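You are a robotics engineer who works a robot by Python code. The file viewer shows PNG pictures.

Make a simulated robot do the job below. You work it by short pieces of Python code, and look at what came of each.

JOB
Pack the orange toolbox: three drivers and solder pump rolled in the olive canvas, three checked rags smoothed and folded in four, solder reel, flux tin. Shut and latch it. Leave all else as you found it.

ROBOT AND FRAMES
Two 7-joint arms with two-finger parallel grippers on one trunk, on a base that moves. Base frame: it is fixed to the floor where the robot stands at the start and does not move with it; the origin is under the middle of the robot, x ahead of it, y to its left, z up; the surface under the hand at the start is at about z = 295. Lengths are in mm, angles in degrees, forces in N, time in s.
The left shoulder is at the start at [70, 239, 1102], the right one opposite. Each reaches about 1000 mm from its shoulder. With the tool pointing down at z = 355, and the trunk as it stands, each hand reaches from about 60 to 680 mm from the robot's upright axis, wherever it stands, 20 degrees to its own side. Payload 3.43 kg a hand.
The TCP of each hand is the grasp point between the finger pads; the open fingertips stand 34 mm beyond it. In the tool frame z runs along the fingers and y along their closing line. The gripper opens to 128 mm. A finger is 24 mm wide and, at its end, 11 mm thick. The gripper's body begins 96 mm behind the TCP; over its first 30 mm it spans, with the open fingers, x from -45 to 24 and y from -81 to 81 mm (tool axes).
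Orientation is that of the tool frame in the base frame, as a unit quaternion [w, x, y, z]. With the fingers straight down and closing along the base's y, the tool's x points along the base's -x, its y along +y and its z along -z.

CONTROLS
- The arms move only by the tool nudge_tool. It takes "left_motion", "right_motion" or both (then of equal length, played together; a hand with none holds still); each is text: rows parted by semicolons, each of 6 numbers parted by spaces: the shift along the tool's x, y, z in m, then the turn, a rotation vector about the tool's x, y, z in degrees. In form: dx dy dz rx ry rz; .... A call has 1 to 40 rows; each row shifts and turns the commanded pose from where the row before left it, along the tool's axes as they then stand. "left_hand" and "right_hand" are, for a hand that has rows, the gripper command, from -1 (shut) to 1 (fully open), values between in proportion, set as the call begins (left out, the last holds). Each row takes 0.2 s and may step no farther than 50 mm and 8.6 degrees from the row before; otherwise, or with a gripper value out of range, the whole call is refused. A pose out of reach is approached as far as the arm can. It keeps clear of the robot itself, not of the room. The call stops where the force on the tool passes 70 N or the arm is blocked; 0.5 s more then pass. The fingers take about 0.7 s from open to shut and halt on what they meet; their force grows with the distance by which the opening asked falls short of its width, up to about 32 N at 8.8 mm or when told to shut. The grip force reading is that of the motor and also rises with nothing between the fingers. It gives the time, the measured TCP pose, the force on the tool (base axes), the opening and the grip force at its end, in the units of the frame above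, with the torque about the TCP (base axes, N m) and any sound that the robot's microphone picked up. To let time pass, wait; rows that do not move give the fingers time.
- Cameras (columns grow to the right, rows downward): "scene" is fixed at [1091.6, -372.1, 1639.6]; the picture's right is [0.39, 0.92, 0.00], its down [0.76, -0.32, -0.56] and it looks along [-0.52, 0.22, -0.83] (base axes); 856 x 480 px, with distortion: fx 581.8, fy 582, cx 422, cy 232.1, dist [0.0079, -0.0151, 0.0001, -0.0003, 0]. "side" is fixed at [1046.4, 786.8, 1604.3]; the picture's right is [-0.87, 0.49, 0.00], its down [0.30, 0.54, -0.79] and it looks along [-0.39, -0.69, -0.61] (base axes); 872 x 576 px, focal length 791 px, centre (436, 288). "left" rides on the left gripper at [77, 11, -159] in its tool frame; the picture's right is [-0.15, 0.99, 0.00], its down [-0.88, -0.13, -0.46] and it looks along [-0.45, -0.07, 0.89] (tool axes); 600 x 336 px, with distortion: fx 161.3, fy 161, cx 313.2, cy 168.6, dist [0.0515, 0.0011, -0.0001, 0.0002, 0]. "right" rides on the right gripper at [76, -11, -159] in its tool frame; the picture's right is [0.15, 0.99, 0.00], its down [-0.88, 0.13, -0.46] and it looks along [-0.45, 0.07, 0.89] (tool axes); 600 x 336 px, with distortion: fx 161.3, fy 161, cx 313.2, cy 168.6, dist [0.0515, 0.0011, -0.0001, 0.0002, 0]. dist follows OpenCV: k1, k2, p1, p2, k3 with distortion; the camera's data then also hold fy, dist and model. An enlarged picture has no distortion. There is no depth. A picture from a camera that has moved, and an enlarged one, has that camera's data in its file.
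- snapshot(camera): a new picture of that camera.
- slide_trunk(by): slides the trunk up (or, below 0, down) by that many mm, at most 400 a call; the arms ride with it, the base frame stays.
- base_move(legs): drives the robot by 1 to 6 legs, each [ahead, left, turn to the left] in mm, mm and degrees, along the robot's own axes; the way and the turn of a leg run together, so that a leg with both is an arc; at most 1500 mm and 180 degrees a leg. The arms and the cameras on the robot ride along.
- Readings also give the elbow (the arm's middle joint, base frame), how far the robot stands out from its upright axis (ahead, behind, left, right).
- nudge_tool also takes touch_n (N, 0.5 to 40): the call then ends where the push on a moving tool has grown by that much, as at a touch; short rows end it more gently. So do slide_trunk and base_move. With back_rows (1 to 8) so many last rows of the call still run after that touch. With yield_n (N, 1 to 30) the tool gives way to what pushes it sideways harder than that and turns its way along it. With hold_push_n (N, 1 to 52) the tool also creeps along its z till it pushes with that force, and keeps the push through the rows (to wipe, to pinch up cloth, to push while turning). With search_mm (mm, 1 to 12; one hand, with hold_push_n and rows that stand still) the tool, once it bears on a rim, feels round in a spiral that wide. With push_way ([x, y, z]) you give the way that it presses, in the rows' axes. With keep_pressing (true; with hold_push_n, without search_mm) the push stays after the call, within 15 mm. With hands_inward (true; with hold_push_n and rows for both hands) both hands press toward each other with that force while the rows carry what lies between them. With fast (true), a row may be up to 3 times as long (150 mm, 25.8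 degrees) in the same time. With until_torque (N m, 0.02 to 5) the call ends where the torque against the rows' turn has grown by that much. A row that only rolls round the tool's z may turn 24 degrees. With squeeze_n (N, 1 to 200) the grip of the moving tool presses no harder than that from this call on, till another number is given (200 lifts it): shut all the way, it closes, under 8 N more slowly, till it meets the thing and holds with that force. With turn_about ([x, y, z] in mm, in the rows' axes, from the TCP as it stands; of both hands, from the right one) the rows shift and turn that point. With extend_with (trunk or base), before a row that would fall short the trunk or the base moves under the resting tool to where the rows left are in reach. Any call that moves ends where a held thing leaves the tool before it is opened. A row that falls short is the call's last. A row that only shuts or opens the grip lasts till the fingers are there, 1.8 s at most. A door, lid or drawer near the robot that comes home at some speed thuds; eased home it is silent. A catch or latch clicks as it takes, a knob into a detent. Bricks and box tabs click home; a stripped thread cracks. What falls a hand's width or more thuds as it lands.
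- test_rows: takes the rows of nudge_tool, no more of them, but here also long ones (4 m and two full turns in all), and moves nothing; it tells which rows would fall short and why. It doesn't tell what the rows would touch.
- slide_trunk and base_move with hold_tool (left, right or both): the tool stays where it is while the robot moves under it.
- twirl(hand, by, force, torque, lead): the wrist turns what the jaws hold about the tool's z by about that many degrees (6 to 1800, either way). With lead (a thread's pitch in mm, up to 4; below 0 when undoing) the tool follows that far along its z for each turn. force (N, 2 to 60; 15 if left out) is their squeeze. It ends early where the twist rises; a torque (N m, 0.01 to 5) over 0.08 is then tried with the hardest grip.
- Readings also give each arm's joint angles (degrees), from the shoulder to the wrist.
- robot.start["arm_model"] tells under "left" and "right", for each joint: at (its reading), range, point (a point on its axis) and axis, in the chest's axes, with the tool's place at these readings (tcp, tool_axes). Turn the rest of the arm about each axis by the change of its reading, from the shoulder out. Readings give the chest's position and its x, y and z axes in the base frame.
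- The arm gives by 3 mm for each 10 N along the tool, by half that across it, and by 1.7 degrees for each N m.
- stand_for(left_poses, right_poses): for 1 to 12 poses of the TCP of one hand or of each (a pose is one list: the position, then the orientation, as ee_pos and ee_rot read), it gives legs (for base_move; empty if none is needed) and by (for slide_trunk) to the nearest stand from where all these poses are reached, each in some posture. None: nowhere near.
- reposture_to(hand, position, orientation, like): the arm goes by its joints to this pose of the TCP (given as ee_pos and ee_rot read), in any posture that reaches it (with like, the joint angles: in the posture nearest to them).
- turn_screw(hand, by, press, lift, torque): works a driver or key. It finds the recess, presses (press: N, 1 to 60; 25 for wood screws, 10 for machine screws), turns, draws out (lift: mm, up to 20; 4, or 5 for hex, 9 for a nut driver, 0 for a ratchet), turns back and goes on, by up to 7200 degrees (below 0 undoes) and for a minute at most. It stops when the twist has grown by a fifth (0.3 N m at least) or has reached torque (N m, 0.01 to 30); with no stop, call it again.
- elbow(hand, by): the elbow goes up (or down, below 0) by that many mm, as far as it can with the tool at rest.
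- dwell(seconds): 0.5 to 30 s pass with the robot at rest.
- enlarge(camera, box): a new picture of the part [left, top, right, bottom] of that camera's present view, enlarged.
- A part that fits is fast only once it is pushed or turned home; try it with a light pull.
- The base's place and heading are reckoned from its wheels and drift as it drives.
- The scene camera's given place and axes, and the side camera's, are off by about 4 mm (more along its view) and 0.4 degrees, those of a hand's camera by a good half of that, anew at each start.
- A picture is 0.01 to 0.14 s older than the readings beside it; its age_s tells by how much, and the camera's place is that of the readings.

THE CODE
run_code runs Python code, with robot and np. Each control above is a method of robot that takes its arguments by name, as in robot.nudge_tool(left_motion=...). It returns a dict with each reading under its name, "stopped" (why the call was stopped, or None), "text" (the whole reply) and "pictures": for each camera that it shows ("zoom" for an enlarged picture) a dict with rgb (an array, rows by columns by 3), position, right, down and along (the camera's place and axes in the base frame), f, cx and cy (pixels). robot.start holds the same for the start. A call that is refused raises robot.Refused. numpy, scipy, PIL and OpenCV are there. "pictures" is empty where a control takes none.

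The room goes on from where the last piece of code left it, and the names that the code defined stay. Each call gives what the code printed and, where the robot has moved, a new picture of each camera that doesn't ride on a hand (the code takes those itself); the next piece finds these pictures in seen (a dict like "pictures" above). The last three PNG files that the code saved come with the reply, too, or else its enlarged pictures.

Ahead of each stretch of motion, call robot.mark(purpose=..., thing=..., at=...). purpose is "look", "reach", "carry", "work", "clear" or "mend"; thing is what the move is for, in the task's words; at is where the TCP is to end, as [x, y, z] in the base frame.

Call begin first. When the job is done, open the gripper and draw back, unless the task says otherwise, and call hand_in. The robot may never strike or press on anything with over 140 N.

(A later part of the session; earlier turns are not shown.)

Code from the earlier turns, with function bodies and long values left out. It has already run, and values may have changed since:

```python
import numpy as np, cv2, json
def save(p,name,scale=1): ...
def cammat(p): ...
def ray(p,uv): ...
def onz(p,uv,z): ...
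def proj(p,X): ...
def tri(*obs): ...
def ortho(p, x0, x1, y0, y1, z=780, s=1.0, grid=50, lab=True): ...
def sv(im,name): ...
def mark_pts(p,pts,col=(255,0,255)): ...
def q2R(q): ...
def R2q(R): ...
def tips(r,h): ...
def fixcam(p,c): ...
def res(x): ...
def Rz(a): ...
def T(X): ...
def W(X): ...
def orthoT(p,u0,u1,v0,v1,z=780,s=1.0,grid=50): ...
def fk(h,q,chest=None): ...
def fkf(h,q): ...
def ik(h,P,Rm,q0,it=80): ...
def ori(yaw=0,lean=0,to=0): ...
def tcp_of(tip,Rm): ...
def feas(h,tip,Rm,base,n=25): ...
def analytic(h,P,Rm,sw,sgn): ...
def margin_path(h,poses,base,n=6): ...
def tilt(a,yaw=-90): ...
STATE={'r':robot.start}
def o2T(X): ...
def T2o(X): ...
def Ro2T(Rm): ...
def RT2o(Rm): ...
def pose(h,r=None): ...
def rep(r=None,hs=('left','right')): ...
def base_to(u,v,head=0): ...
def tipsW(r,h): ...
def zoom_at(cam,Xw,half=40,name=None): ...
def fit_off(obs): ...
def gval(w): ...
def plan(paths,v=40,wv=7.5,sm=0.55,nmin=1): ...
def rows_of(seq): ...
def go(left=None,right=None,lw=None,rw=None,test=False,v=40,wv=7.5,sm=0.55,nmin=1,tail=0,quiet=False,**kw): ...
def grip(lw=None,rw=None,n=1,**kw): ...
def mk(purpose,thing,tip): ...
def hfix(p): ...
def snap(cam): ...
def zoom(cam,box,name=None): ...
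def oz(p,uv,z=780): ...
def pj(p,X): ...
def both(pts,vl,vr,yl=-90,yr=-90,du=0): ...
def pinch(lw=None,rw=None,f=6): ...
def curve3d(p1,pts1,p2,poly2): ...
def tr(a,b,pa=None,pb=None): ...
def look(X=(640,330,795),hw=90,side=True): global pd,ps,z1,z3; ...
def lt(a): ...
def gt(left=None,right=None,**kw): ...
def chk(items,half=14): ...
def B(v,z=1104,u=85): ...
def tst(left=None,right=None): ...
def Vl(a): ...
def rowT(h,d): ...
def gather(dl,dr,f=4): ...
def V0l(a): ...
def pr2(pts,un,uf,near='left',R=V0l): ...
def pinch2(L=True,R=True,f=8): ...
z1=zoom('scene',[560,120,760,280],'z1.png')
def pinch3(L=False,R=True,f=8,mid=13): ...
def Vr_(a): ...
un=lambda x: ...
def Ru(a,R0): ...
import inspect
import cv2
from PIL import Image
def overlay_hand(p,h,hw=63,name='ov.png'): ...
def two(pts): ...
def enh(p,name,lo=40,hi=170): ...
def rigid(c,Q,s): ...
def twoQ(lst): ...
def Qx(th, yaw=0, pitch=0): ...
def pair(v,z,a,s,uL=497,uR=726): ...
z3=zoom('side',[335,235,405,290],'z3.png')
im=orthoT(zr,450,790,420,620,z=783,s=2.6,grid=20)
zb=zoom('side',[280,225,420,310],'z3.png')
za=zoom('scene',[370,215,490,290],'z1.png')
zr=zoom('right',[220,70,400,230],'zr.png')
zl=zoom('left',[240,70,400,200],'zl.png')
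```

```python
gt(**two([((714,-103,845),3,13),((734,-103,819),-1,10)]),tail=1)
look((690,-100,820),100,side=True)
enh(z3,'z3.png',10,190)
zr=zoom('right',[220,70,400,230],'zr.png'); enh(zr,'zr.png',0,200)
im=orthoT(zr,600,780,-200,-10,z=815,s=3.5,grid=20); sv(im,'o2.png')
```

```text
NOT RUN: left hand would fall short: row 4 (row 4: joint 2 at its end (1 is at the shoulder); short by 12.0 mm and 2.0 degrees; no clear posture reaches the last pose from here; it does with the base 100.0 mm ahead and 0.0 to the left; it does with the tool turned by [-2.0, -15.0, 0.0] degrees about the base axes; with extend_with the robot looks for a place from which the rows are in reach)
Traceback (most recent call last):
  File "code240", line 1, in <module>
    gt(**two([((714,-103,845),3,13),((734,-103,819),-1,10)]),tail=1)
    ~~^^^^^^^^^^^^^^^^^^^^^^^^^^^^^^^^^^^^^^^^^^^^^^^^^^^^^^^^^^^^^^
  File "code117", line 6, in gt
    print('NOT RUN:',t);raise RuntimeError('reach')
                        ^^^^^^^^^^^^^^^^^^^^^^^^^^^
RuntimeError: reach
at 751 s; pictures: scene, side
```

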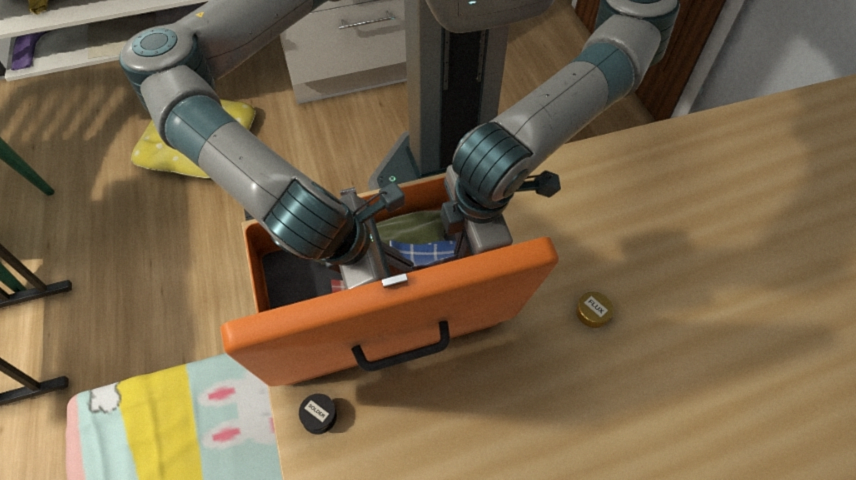

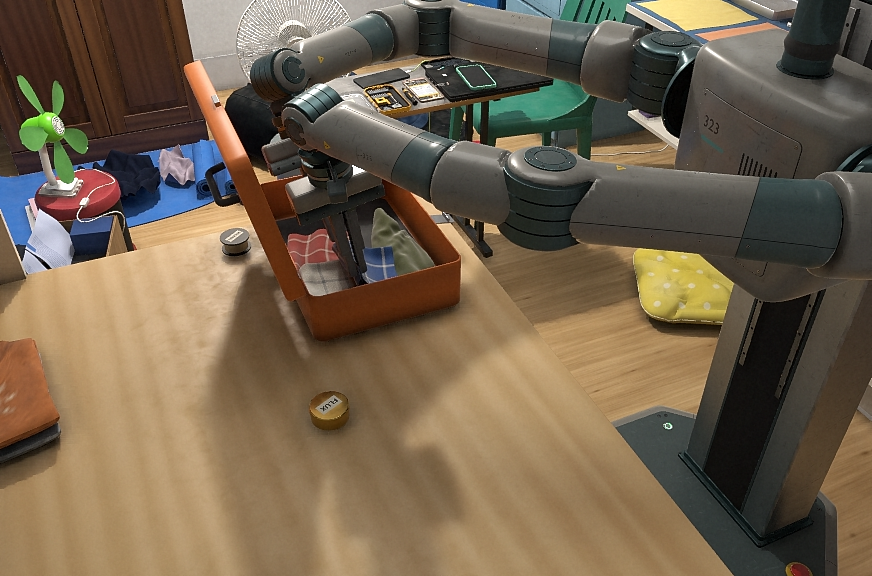

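```python
gt(**two([((712,-102.5,846),0,13),((734,-102,819),-4,10)]),tail=1)
look((690,-100,820),100,side=True)
enh(z3,'z3.png',10,190)
zr=zoom('right',[220,70,400,230],'zr.png'); enh(zr,'zr.png',0,200)
im=orthoT(zr,600,780,-200,-10,z=815,s=3.5,grid=20); sv(im,'o2.png')
```

```text
["left joints allow a turn about the tool's z of: [140.0, -200.0]", "right joints allow a turn about the tool's z of: [260.0, -100.0]"]
t 752.8 stopped None
  left tip [733.9 -58.5 817.3] z [0.07, -0.02, -1.0] w 4.4 gf 6.3 F [ 0.2 -0.7  1.2] q [91, -21, -96, 45, 92, -83, -24] elb [ 543.  244. 1110.]
  right tip [ 733.8 -146.7  820.6] z [0.06, 0.46, -0.89] w 3.1 gf 32.2 F [-0.2  0.1  1.3] q [85, 59, -89, 88, -70, 71, -66] elb [ 404. -403. 1085.]
at 753 s; pictures: scene, side, z3.png, zr.png, o2.png
```

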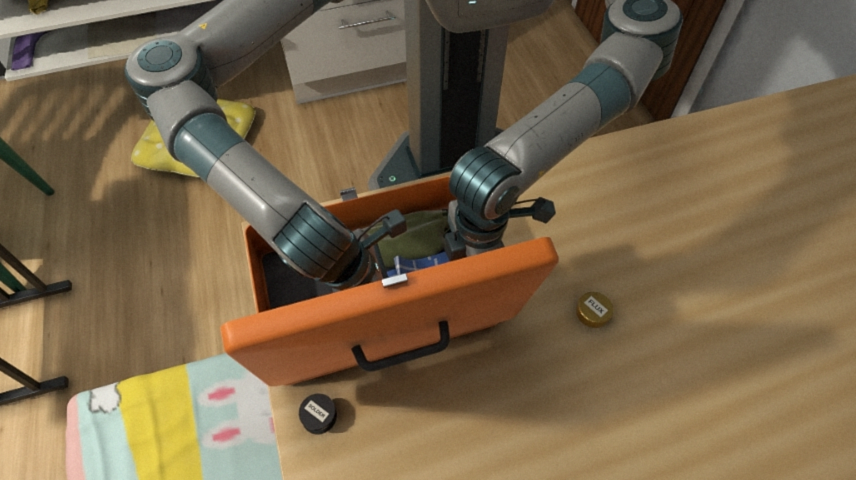

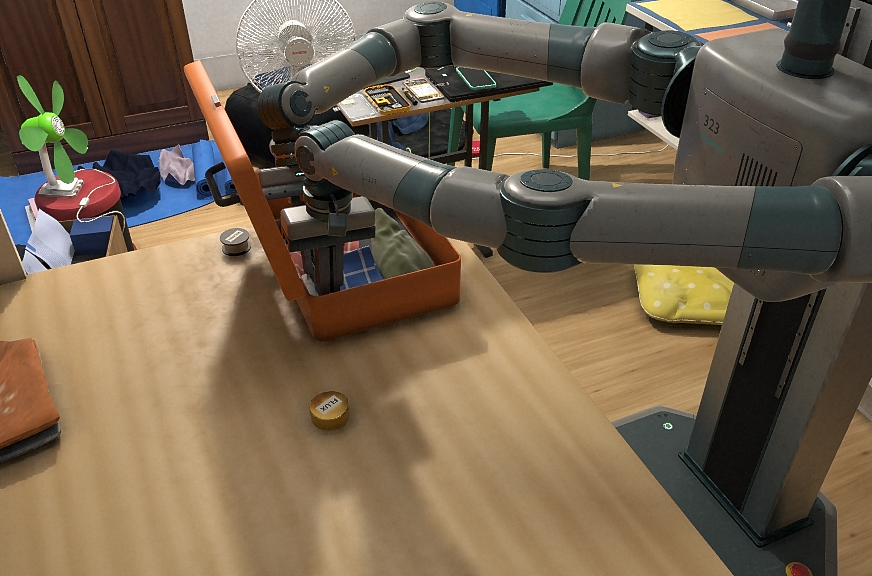

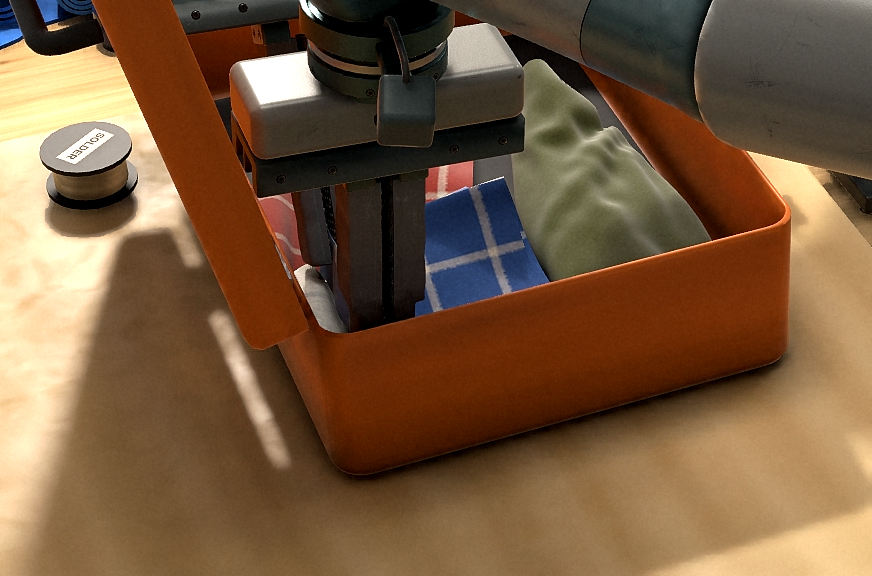

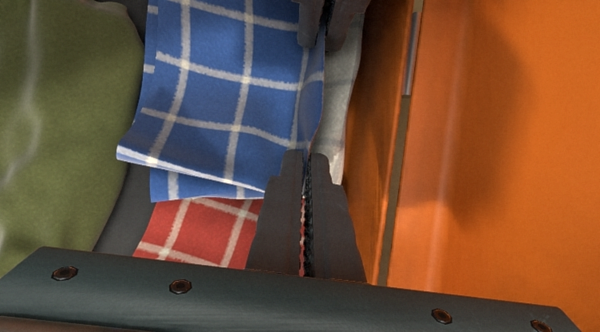

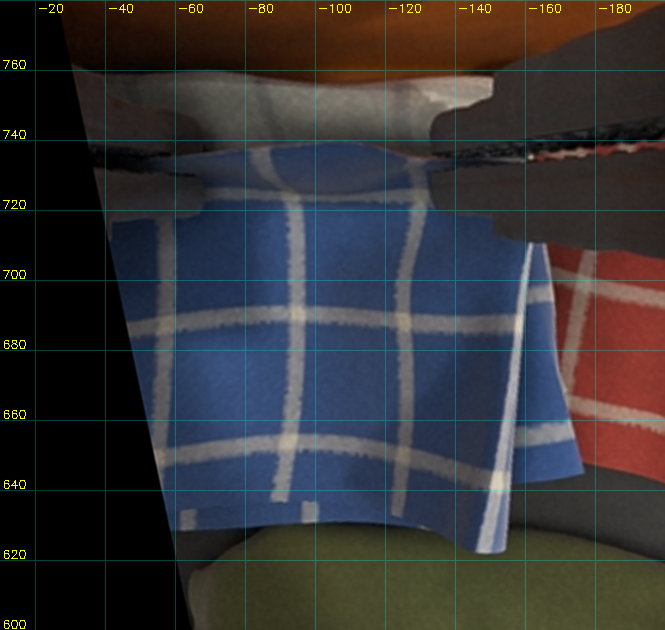

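```python
mk('clear','blue checked rag',(670,-130,935))
grip(lw=16,rw=16,n=1)
gt(**two([((741,-102,828),-6,8),((742,-102,850),-7,12),((712,-98,895),-5,25),((670,-85,935),0,30)]))
look((690,-130,810),110,side=True)
enh(z3,'z3.png',10,190)
zr=zoom('right',[240,70,420,230],'zr.png'); enh(zr,'zr.png',0,200)
im=orthoT(zr,600,780,-200,-10,z=815,s=3.5,grid=20); sv(im,'o2.png')
```

```text
["left joints allow a turn about the tool's z of: [140.0, -200.0]", "right joints allow a turn about the tool's z of: [260.0, -100.0]"]
t 758.0 stopped None
  left tip [733.7 -58.1 817.1] z [0.07, -0.02, -1.0] w 16.4 gf 0.1 F [ 0.4 -0.2  0.7] q [91, -21, -96, 45, 92, -83, -24] elb [ 543.  244. 1110.]
  right tip [ 733.9 -147.3  820.3] z [0.06, 0.46, -0.89] w 16.2 gf 0.0 F [ 0.9 -0.4 -0.6] q [85, 59, -89, 88, -70, 71, -66] elb [ 404. -403. 1085.]
["left joints allow a turn about the tool's z of: [150.0, -190.0]", "right joints allow a turn about the tool's z of: [230.0, -120.0]"]
t 760.7 stopped None
  left tip [669.8 -40.9 933.3] z [0.0, -0.02, -1.0] w 16.4 gf 0.1 F [ 0.3 -0.4  0. ] q [101, -15, -89, 61, 100, -92, -14] elb [ 553.  286. 1181.]
  right tip [ 670.2 -128.9  936.6] z [0.0, 0.45, -0.89] w 16.2 gf 0.2 F [ 1.2 -0.1 -0.4] q [95, 63, -85, 99, -65, 82, -53] elb [ 379. -420. 1127.]
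at 761 s; pictures: scene, side, z3.png, zr.png, o2.png
```

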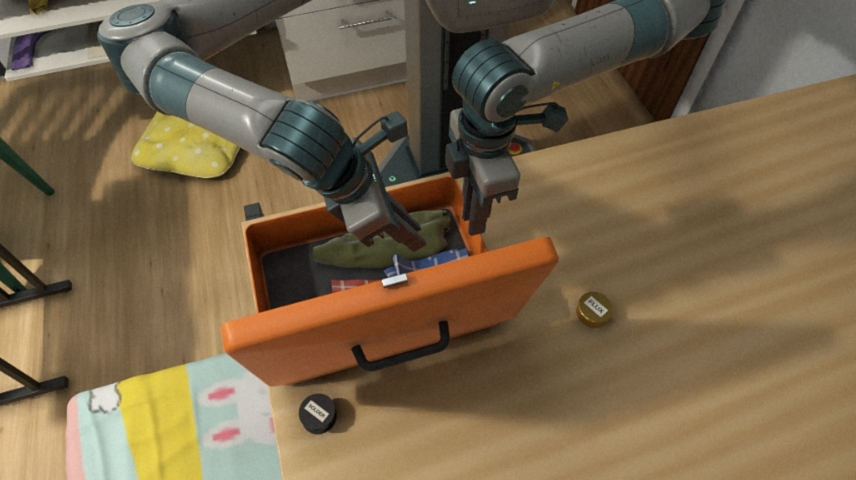

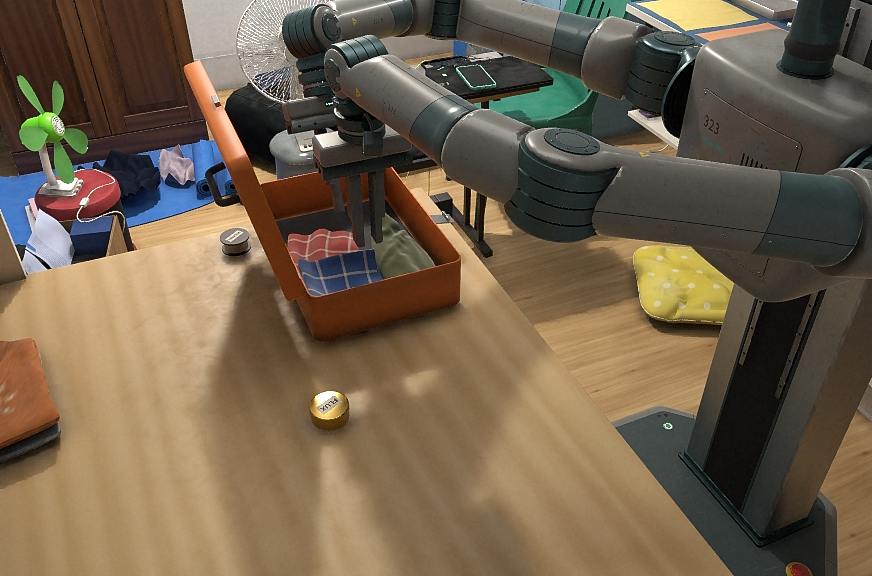

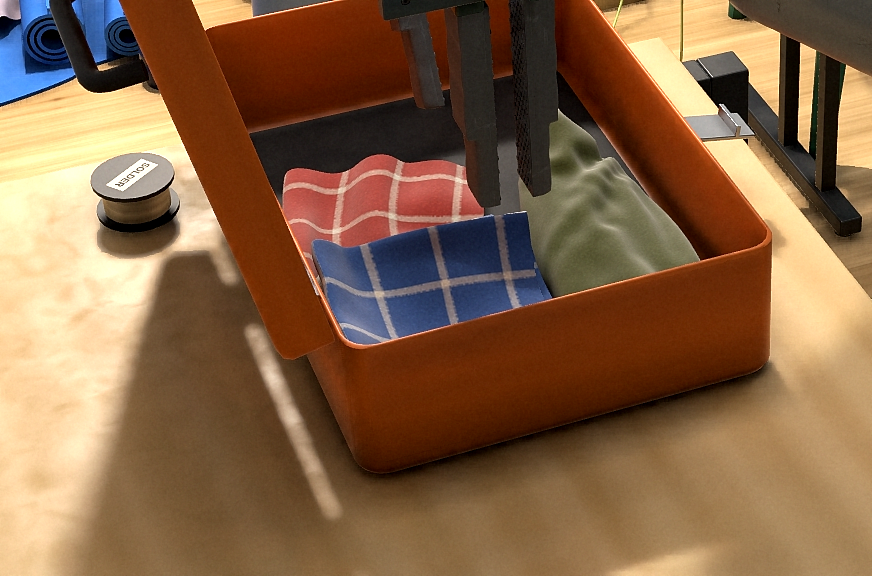

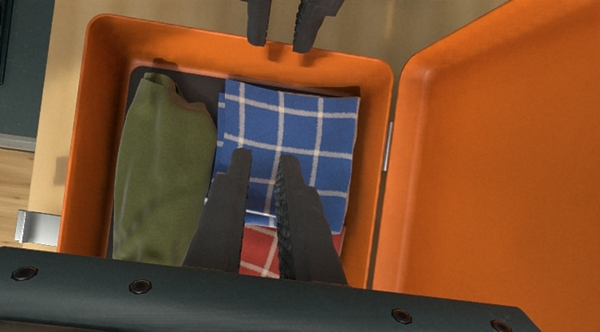

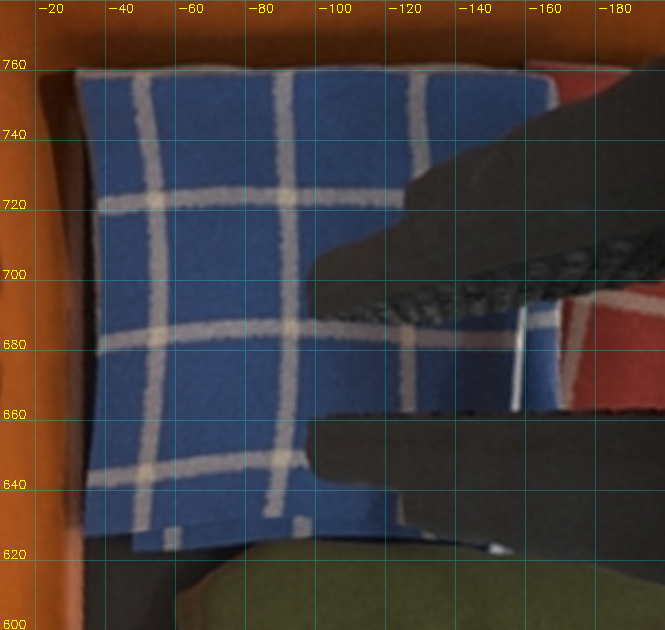

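```python
look((828,-328,795),50,side=True); zr1,zr3=z1,z3
save(zr1,'a1.png'); save(zr3,'a3.png')
look((794,128,790),50,side=True); zt1,zt3=z1,z3
im=np.vstack([zt1['rgb'][:, :856], zt3['rgb'][:, :856]]); Image.fromarray(im).save('t.png')
save(zr1,'a1.png'); save(zr3,'a3.png'); Image.fromarray(im).save('t.png')
```

```text
at 761 s; pictures: a1.png, a3.png, t.png
```

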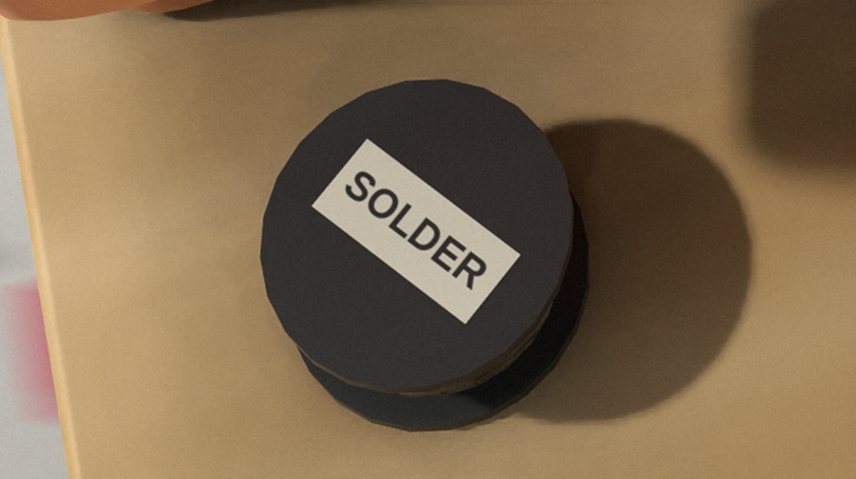

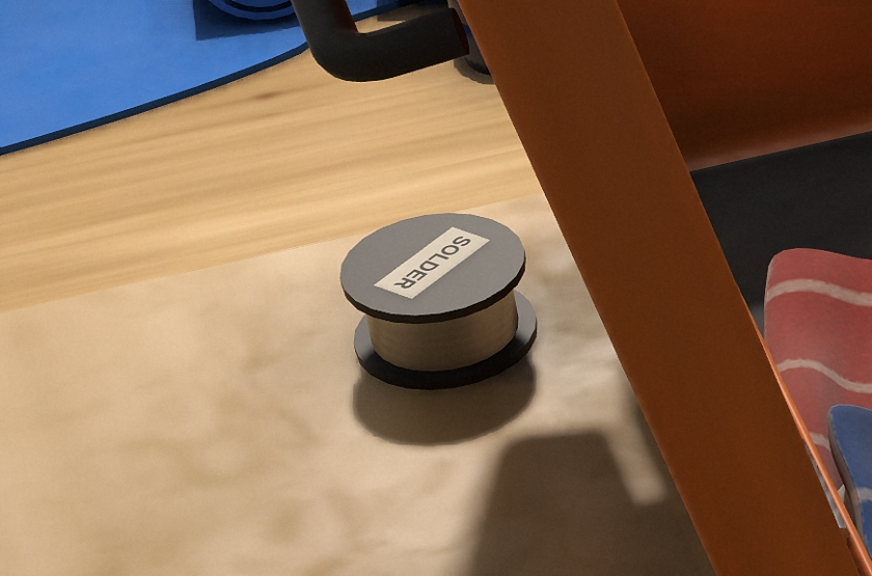

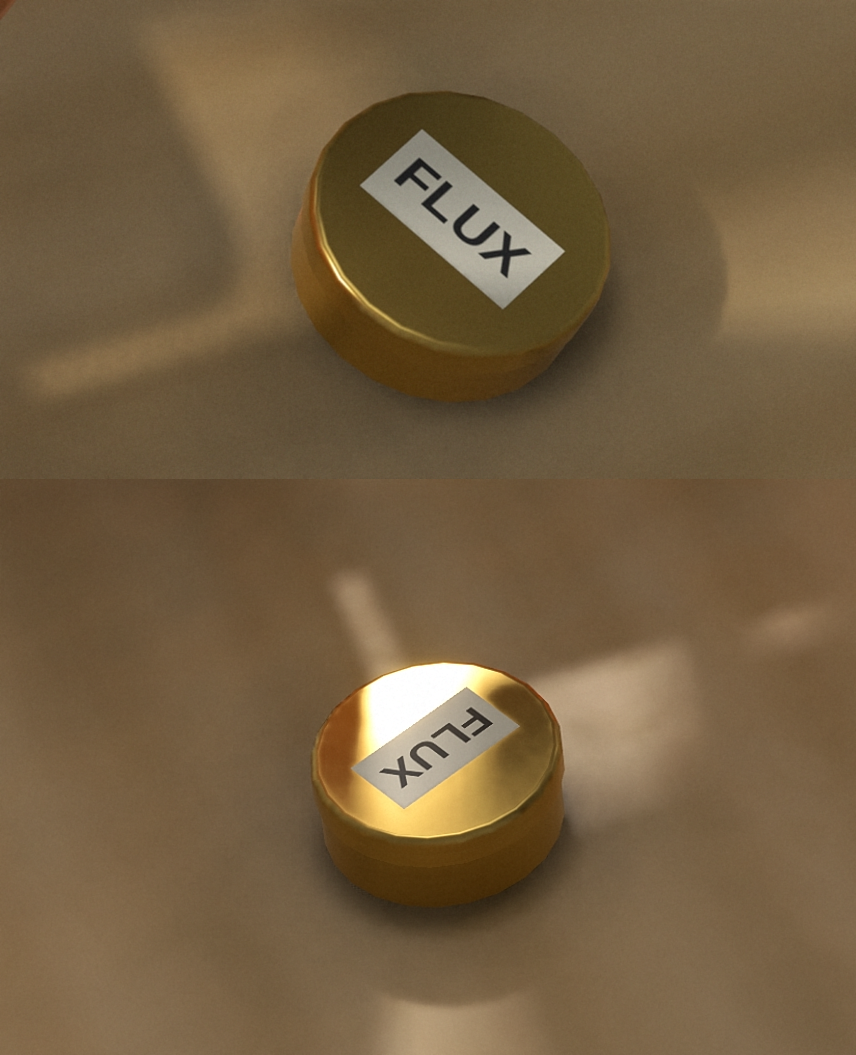

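```python
A=[((367,138),(490,239)),((311,207),(452,227)),((466,324),(373,286)),((521,255),(411,299))]
for perm in ([0,1,2,3],):
    P=[tr(a,b,zr1,zr3) for a,b in A]
    for p in P: print(p)
cr=np.mean([p[0] for p in P],0); print('reel top',cr)
for a in [(260,250),(574,225),(430,79),(410,392)]: print(np.round(np.linalg.norm(oz(zr1,a,cr[2])[:2]-cr[:2]),1),end=' ')
print()
B_=[((422,129),(519,725-479)),((360,186),(466,687-479)),((503,309),(351,769-479)),((565,251),(404,809-479))]
P=[tr(a,b,zt1,zt3) for a,b in B_]
for p in P: print(p)
ct=np.mean([p[0] for p in P],0); print('tin top',ct)
for a in [(312,185),(610,250),(445,92),(490,356)]: print(np.round(np.linalg.norm(oz(zt1,a,ct[2])[:2]-ct[:2]),1),end=' ')
look((800,-200,960),260,side=True)
```

```text
(array([ 810.4, -333.6,  804.8]), array([0.2, 0.2]))
(array([ 819. , -344.9,  804.3]), array([0.2, 0.2]))
(array([ 846.1, -324. ,  804.2]), array([0.3, 0.3]))
(array([ 837.6, -312.9,  804.4]), array([0.2, 0.2]))
reel top [ 828.3 -328.8  804.4]
26.0 26.4 26.1 26.4 
(array([775.9, 131.7, 801. ]), array([0.1, 0.1]))
(array([783.1, 115.5, 800.5]), array([0.1, 0.1]))
(array([814. , 129.3, 800.4]), array([0.1, 0.1]))
(array([806.8, 145.6, 800.7]), array([0.1, 0.1]))
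tin top [795.  130.5 800.7]
27.8 27.2 26.6 28.3
at 761 s; pictures: z1.png, z3.png
```

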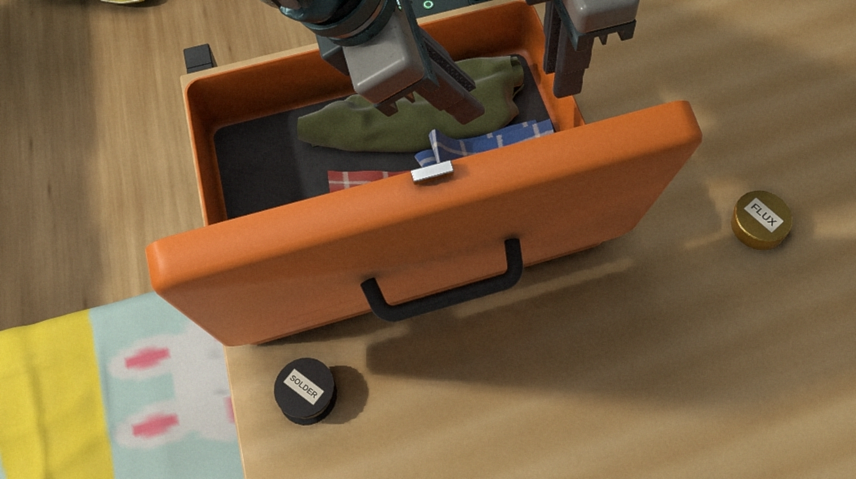

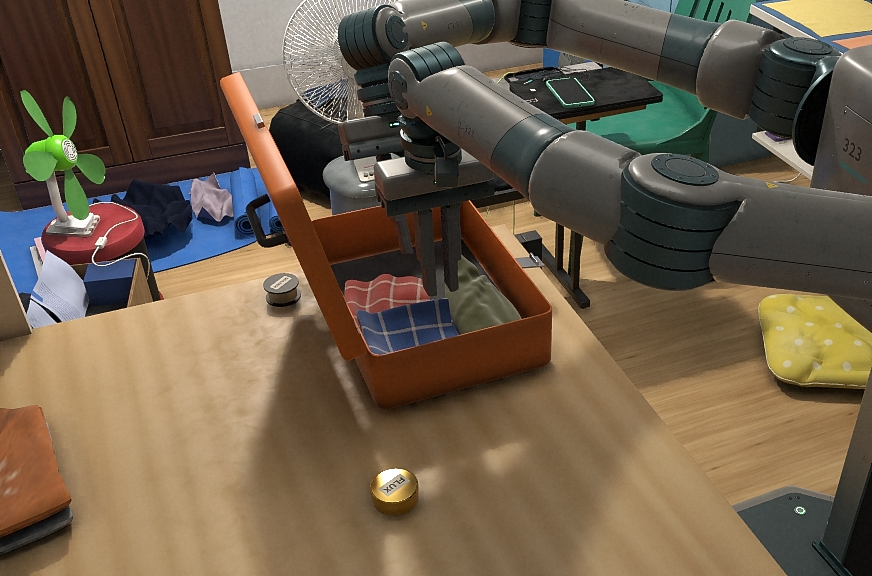

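```python
ps=snap('scene'); pd=snap('side')
im=orthoT(ps,-500,900,-900,700,z=0,s=0.55,grid=100); sv(im,'o1.png')
im=orthoT(pd,-500,900,-900,700,z=0,s=0.55,grid=100); sv(im,'o2.png')
r=STATE['r']; print(r['text'][-1500:])
```

```text
time: 760.7
left_ee_pos: [665.2, -112.9, 967.3]
left_ee_rot: [0.007, 0.746, 0.666, -0.005]
left_wrist_force: [0.3, -0.4, 0.0]
left_torque: [0.07, 0.05, -0.05]
left_gripper_width: 16.4
left_finger_force: 0.1
left_joint angles: [100.9, -15.2, -89.0, 61.0, 99.9, -92.2, -13.9]
left_elbow: [585.0, 224.0, 1181.0]
right_ee_pos: [654.1, -216.1, 967.0]
right_ee_rot: [-0.153, 0.726, 0.648, 0.173]
right_wrist_force: [1.2, -0.2, -0.4]
right_torque: [0.08, 0.18, 0.09]
right_gripper_width: 16.2
right_finger_force: 0.2
right_joint angles: [95.3, 63.4, -85.3, 99.4, -65.1, 82.5, -53.0]
right_elbow: [334.0, -458.0, 1127.0]
left joints allow a turn about the tool's z of: [150.0, -190.0]
right joints allow a turn about the tool's z of: [230.0, -120.0]
trunk travel left (down, up): [-584.0, 356.0]
robot x, y, heading: [110.6, 177.1, -5.9]
stands out: [650.0, 300.0, 310.0, 690.0]
chest position: [114.1, 174.0, 1103.6]
chest axes: [[0.9944, -0.1052, -0.0042], [0.1052, 0.9944, 0.0027], [0.0039, -0.0031, 1.0]]
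at 761 s; pictures: o1.png, o2.png
```

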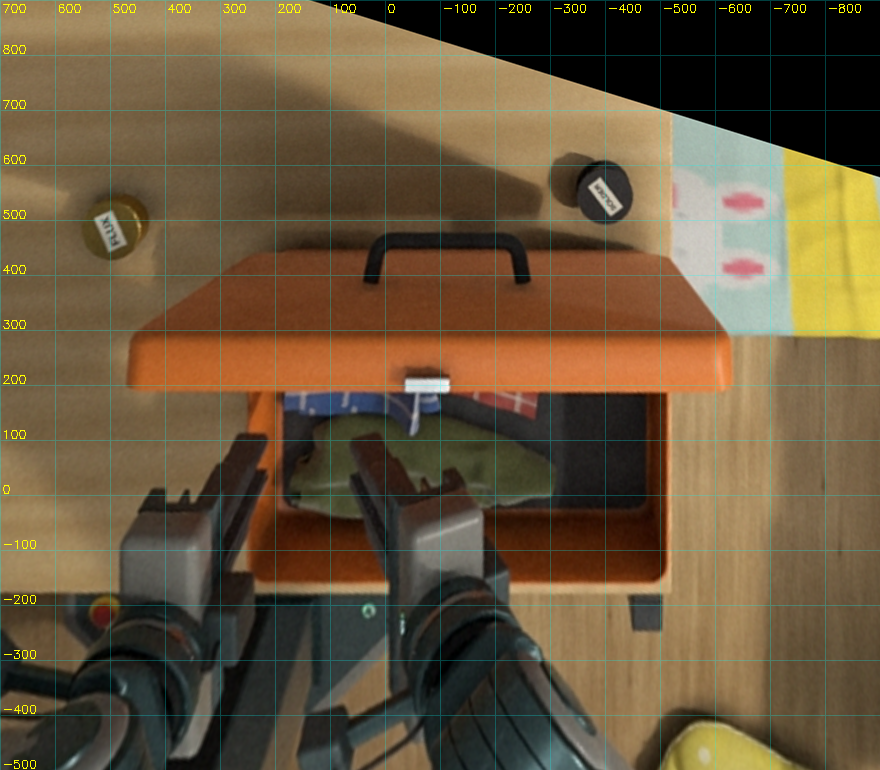

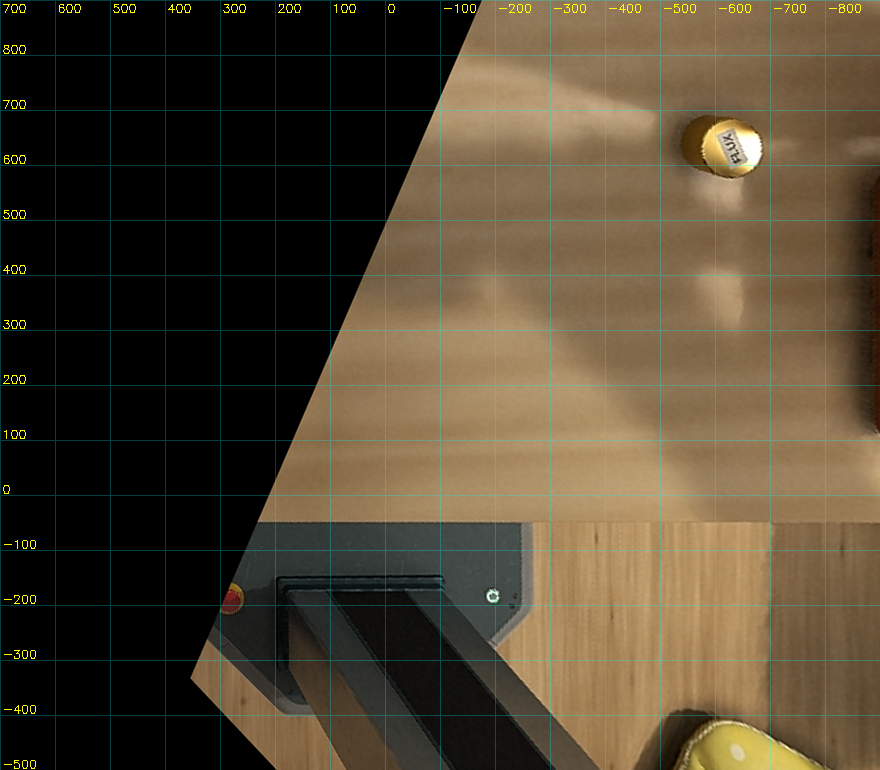

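```python
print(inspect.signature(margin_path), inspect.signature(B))
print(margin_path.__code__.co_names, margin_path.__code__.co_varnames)
look((845,-200,980),90,side=True); zh1,zh3=z1,z3
print(robot.start['arm_model']['right']['joints'] if 'joints' in robot.start['arm_model']['right'] else robot.start['arm_model']['right'])
```

```text
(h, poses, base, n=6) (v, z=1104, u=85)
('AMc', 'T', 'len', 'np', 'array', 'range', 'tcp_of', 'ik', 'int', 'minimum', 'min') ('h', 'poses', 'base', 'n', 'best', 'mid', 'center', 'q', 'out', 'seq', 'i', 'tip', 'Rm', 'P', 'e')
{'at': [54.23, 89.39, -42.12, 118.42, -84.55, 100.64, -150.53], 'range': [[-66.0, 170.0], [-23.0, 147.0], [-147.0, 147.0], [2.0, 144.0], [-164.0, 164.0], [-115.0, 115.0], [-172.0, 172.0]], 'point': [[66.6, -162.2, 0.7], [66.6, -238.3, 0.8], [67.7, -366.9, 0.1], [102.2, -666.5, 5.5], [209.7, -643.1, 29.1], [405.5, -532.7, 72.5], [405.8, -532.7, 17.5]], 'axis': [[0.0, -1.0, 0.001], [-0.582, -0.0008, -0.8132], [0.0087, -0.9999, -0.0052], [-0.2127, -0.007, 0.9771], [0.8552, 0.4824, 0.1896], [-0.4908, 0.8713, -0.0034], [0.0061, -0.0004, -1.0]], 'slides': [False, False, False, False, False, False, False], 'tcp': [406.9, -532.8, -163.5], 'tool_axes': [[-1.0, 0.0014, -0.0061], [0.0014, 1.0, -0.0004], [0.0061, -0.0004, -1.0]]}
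at 761 s; pictures: z1.png, z3.png
```

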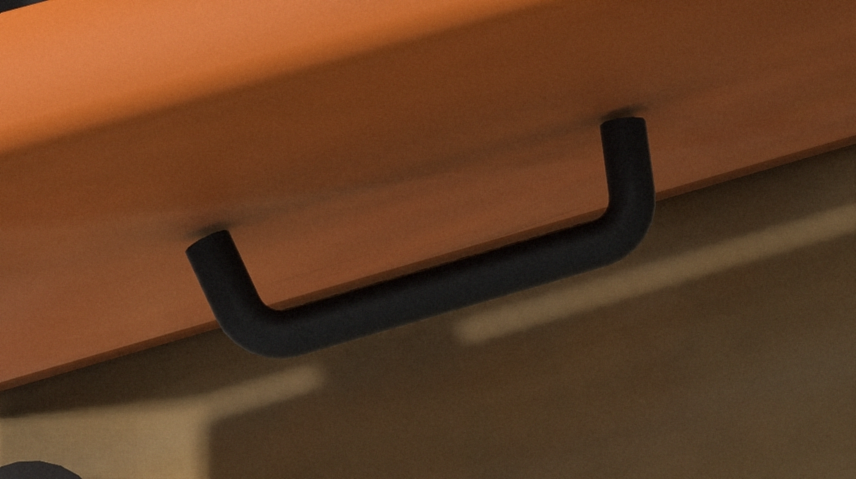

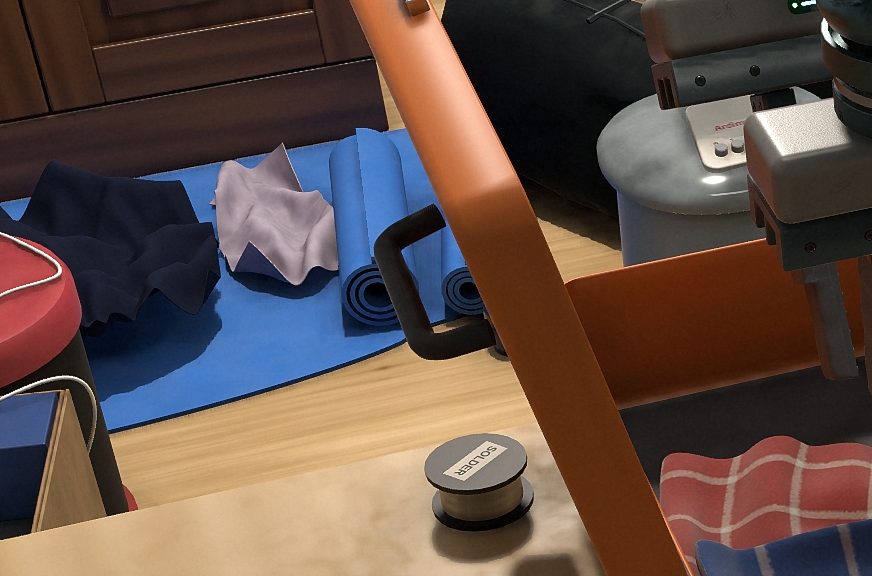

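```python
for n,a,b in [('R root',(208,241),(439,217)),('R corner',(260,340),(381,243)),('L root',(623,124),(488,331)),('L corner',(633,236),(423,352))]:
    print(n,tr(a,b,zh1,zh3))
# overlay of the box model
HU,HZ=772.,870.
def lidpt(r,n,v,ang=103.):
    a=np.radians(ang); er=np.array([-np.cos(a),0,np.sin(a)]); en=np.array([np.sin(a),0,np.cos(a)])
    return np.array([HU,v,HZ])+r*er+n*en
def drawm(p,segs,name,col=(0,255,255)):
    im=np.ascontiguousarray(p['rgb'].copy())
    for a,b in segs:
        A_=pj(p,a)[0];B2=pj(p,b)[0]
        cv2.line(im,tuple(np.round(A_).astype(int)),tuple(np.round(B2).astype(int)),col,1)
    Image.fromarray(im).save(name)
def boxsegs(ang=103.):
    S=[]
    for n in (0,30):
        c=[lidpt(r,n,v,ang) for r,v in [(0,-18),(252,-18),(252,-378),(0,-378)]]
        S+=[(c[i],c[(i+1)%4]) for i in range(4)]
    for r,v in [(0,-18),(252,-18),(252,-378),(0,-378)]: S.append((lidpt(r,0,v,ang),lidpt(r,30,v,ang)))
    for z in (780,870):
        c=[np.array([u,v,z]) for u,v in [(520,-18),(772,-18),(772,-378),(520,-378)]]
        S+=[(c[i],c[(i+1)%4]) for i in range(4)]
    return S
look((740,-200,930),230,side=True)
drawm(z1,boxsegs(),'ov1.png'); drawm(z3,boxsegs(),'ov3.png')
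```

```text
R root (array([ 831.5, -253.3,  986.8]), array([0.7, 0.7]))
R corner (array([ 859.3, -247. ,  982.9]), array([0.9, 0.9]))
L root (array([ 832.5, -143.7,  988.2]), array([0.5, 0.5]))
L corner (array([ 859.9, -149.8,  981.1]), array([0.7, 0.7]))
at 761 s; pictures: z3.png, ov1.png, ov3.png
```

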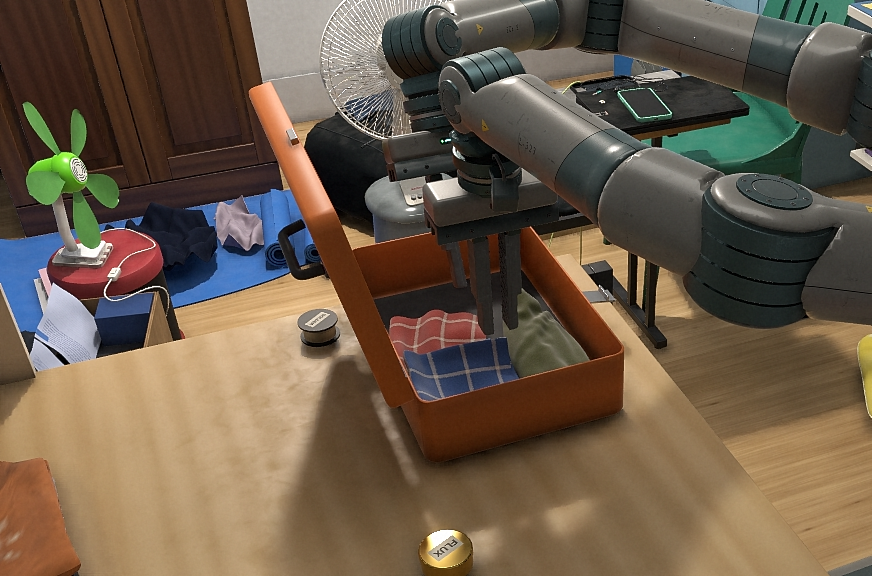

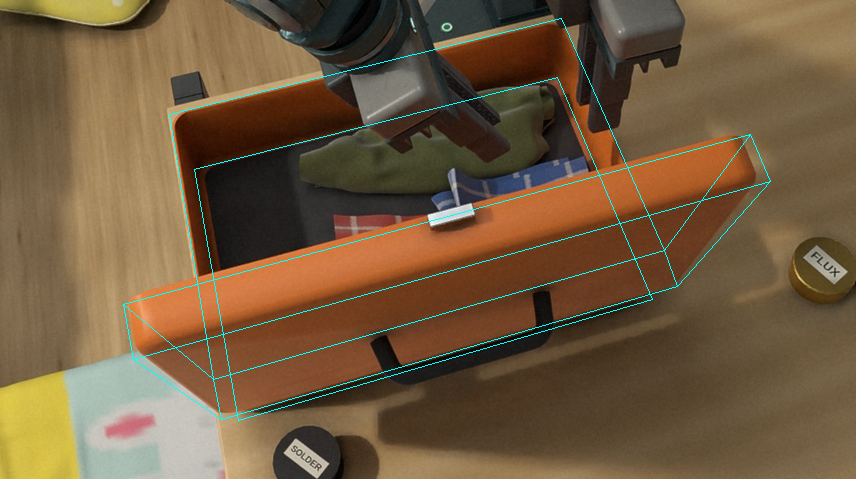

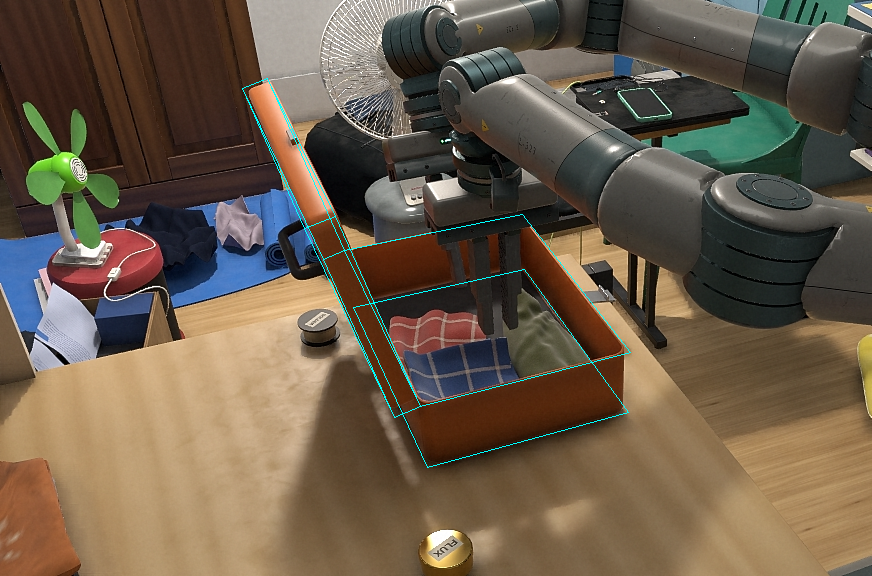

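```python
pl=snap('left'); pr=snap('right')
def zbox(p,X,hw):
    c=pj(p,X)[0]; return [int(c[0]-hw),int(c[1]-hw*0.6),int(c[0]+hw),int(c[1]+hw*0.6)]
print(pj(pl,(773,-90,870)),pj(pr,(773,-90,870)),pj(pl,(490,-199,825)),pj(pr,(490,-199,825)))
hl=zoom('left',zbox(pl,(773,-90,870),50)); hr=zoom('right',zbox(pr,(773,-90,870),50))
hs=zoom('side',zbox(pd,(773,-90,870),30))
save(hl,'h1.png');save(hr,'h2.png');save(hs,'h3.png')
```

```text
[[376.4 156.9]] [[371.7 142.6]] [[247.1 207.2]] [[208.4 182.4]]
at 761 s; pictures: h1.png, h2.png, h3.png
```

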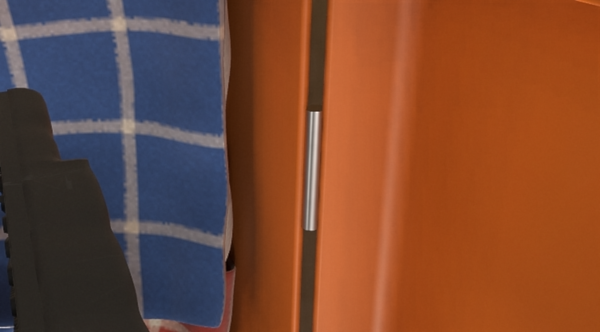

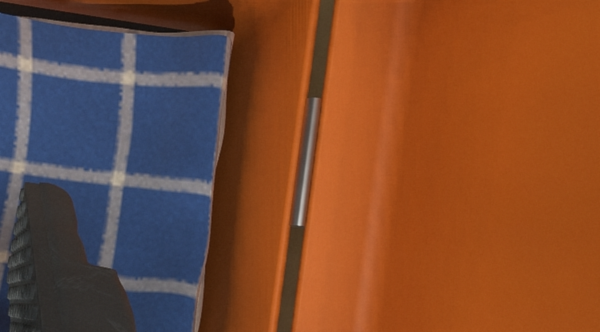

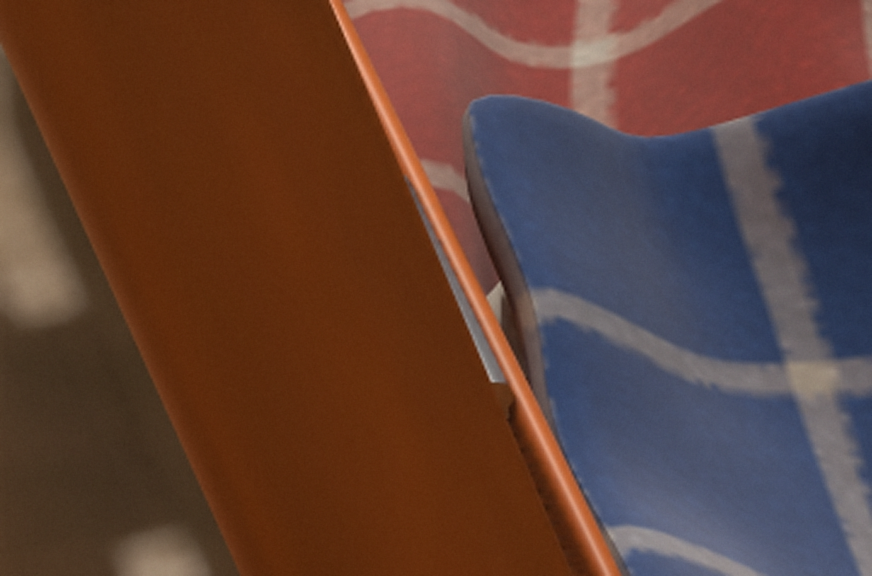

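```python
print(tr((315,111),(315,97),hl,hr), tr((310,230),(298,226),hl,hr))
print(tr((315,111),(497,382),hl,hs), tr((315,97),(497,382),hr,hs))
ll=zoom('left',zbox(pl,(490,-199,828),22)); lr=zoom('right',zbox(pr,(490,-199,828),30))
ls=zoom('side',zbox(pd,(490,-199,828),30))
save(ll,'h1.png');save(lr,'h2.png');save(ls,'h3.png')
```

```text
(array([771.7, -68.4, 874.2]), array([1.2, 1.2])) (array([ 771.8, -108.6,  874. ]), array([1.2, 1.2]))
(array([772.6, -68.2, 874.6]), array([0.4, 0.4])) (array([771.4, -68.6, 873.6]), array([0.8, 0.8]))
at 761 s; pictures: h1.png, h2.png, h3.png
```

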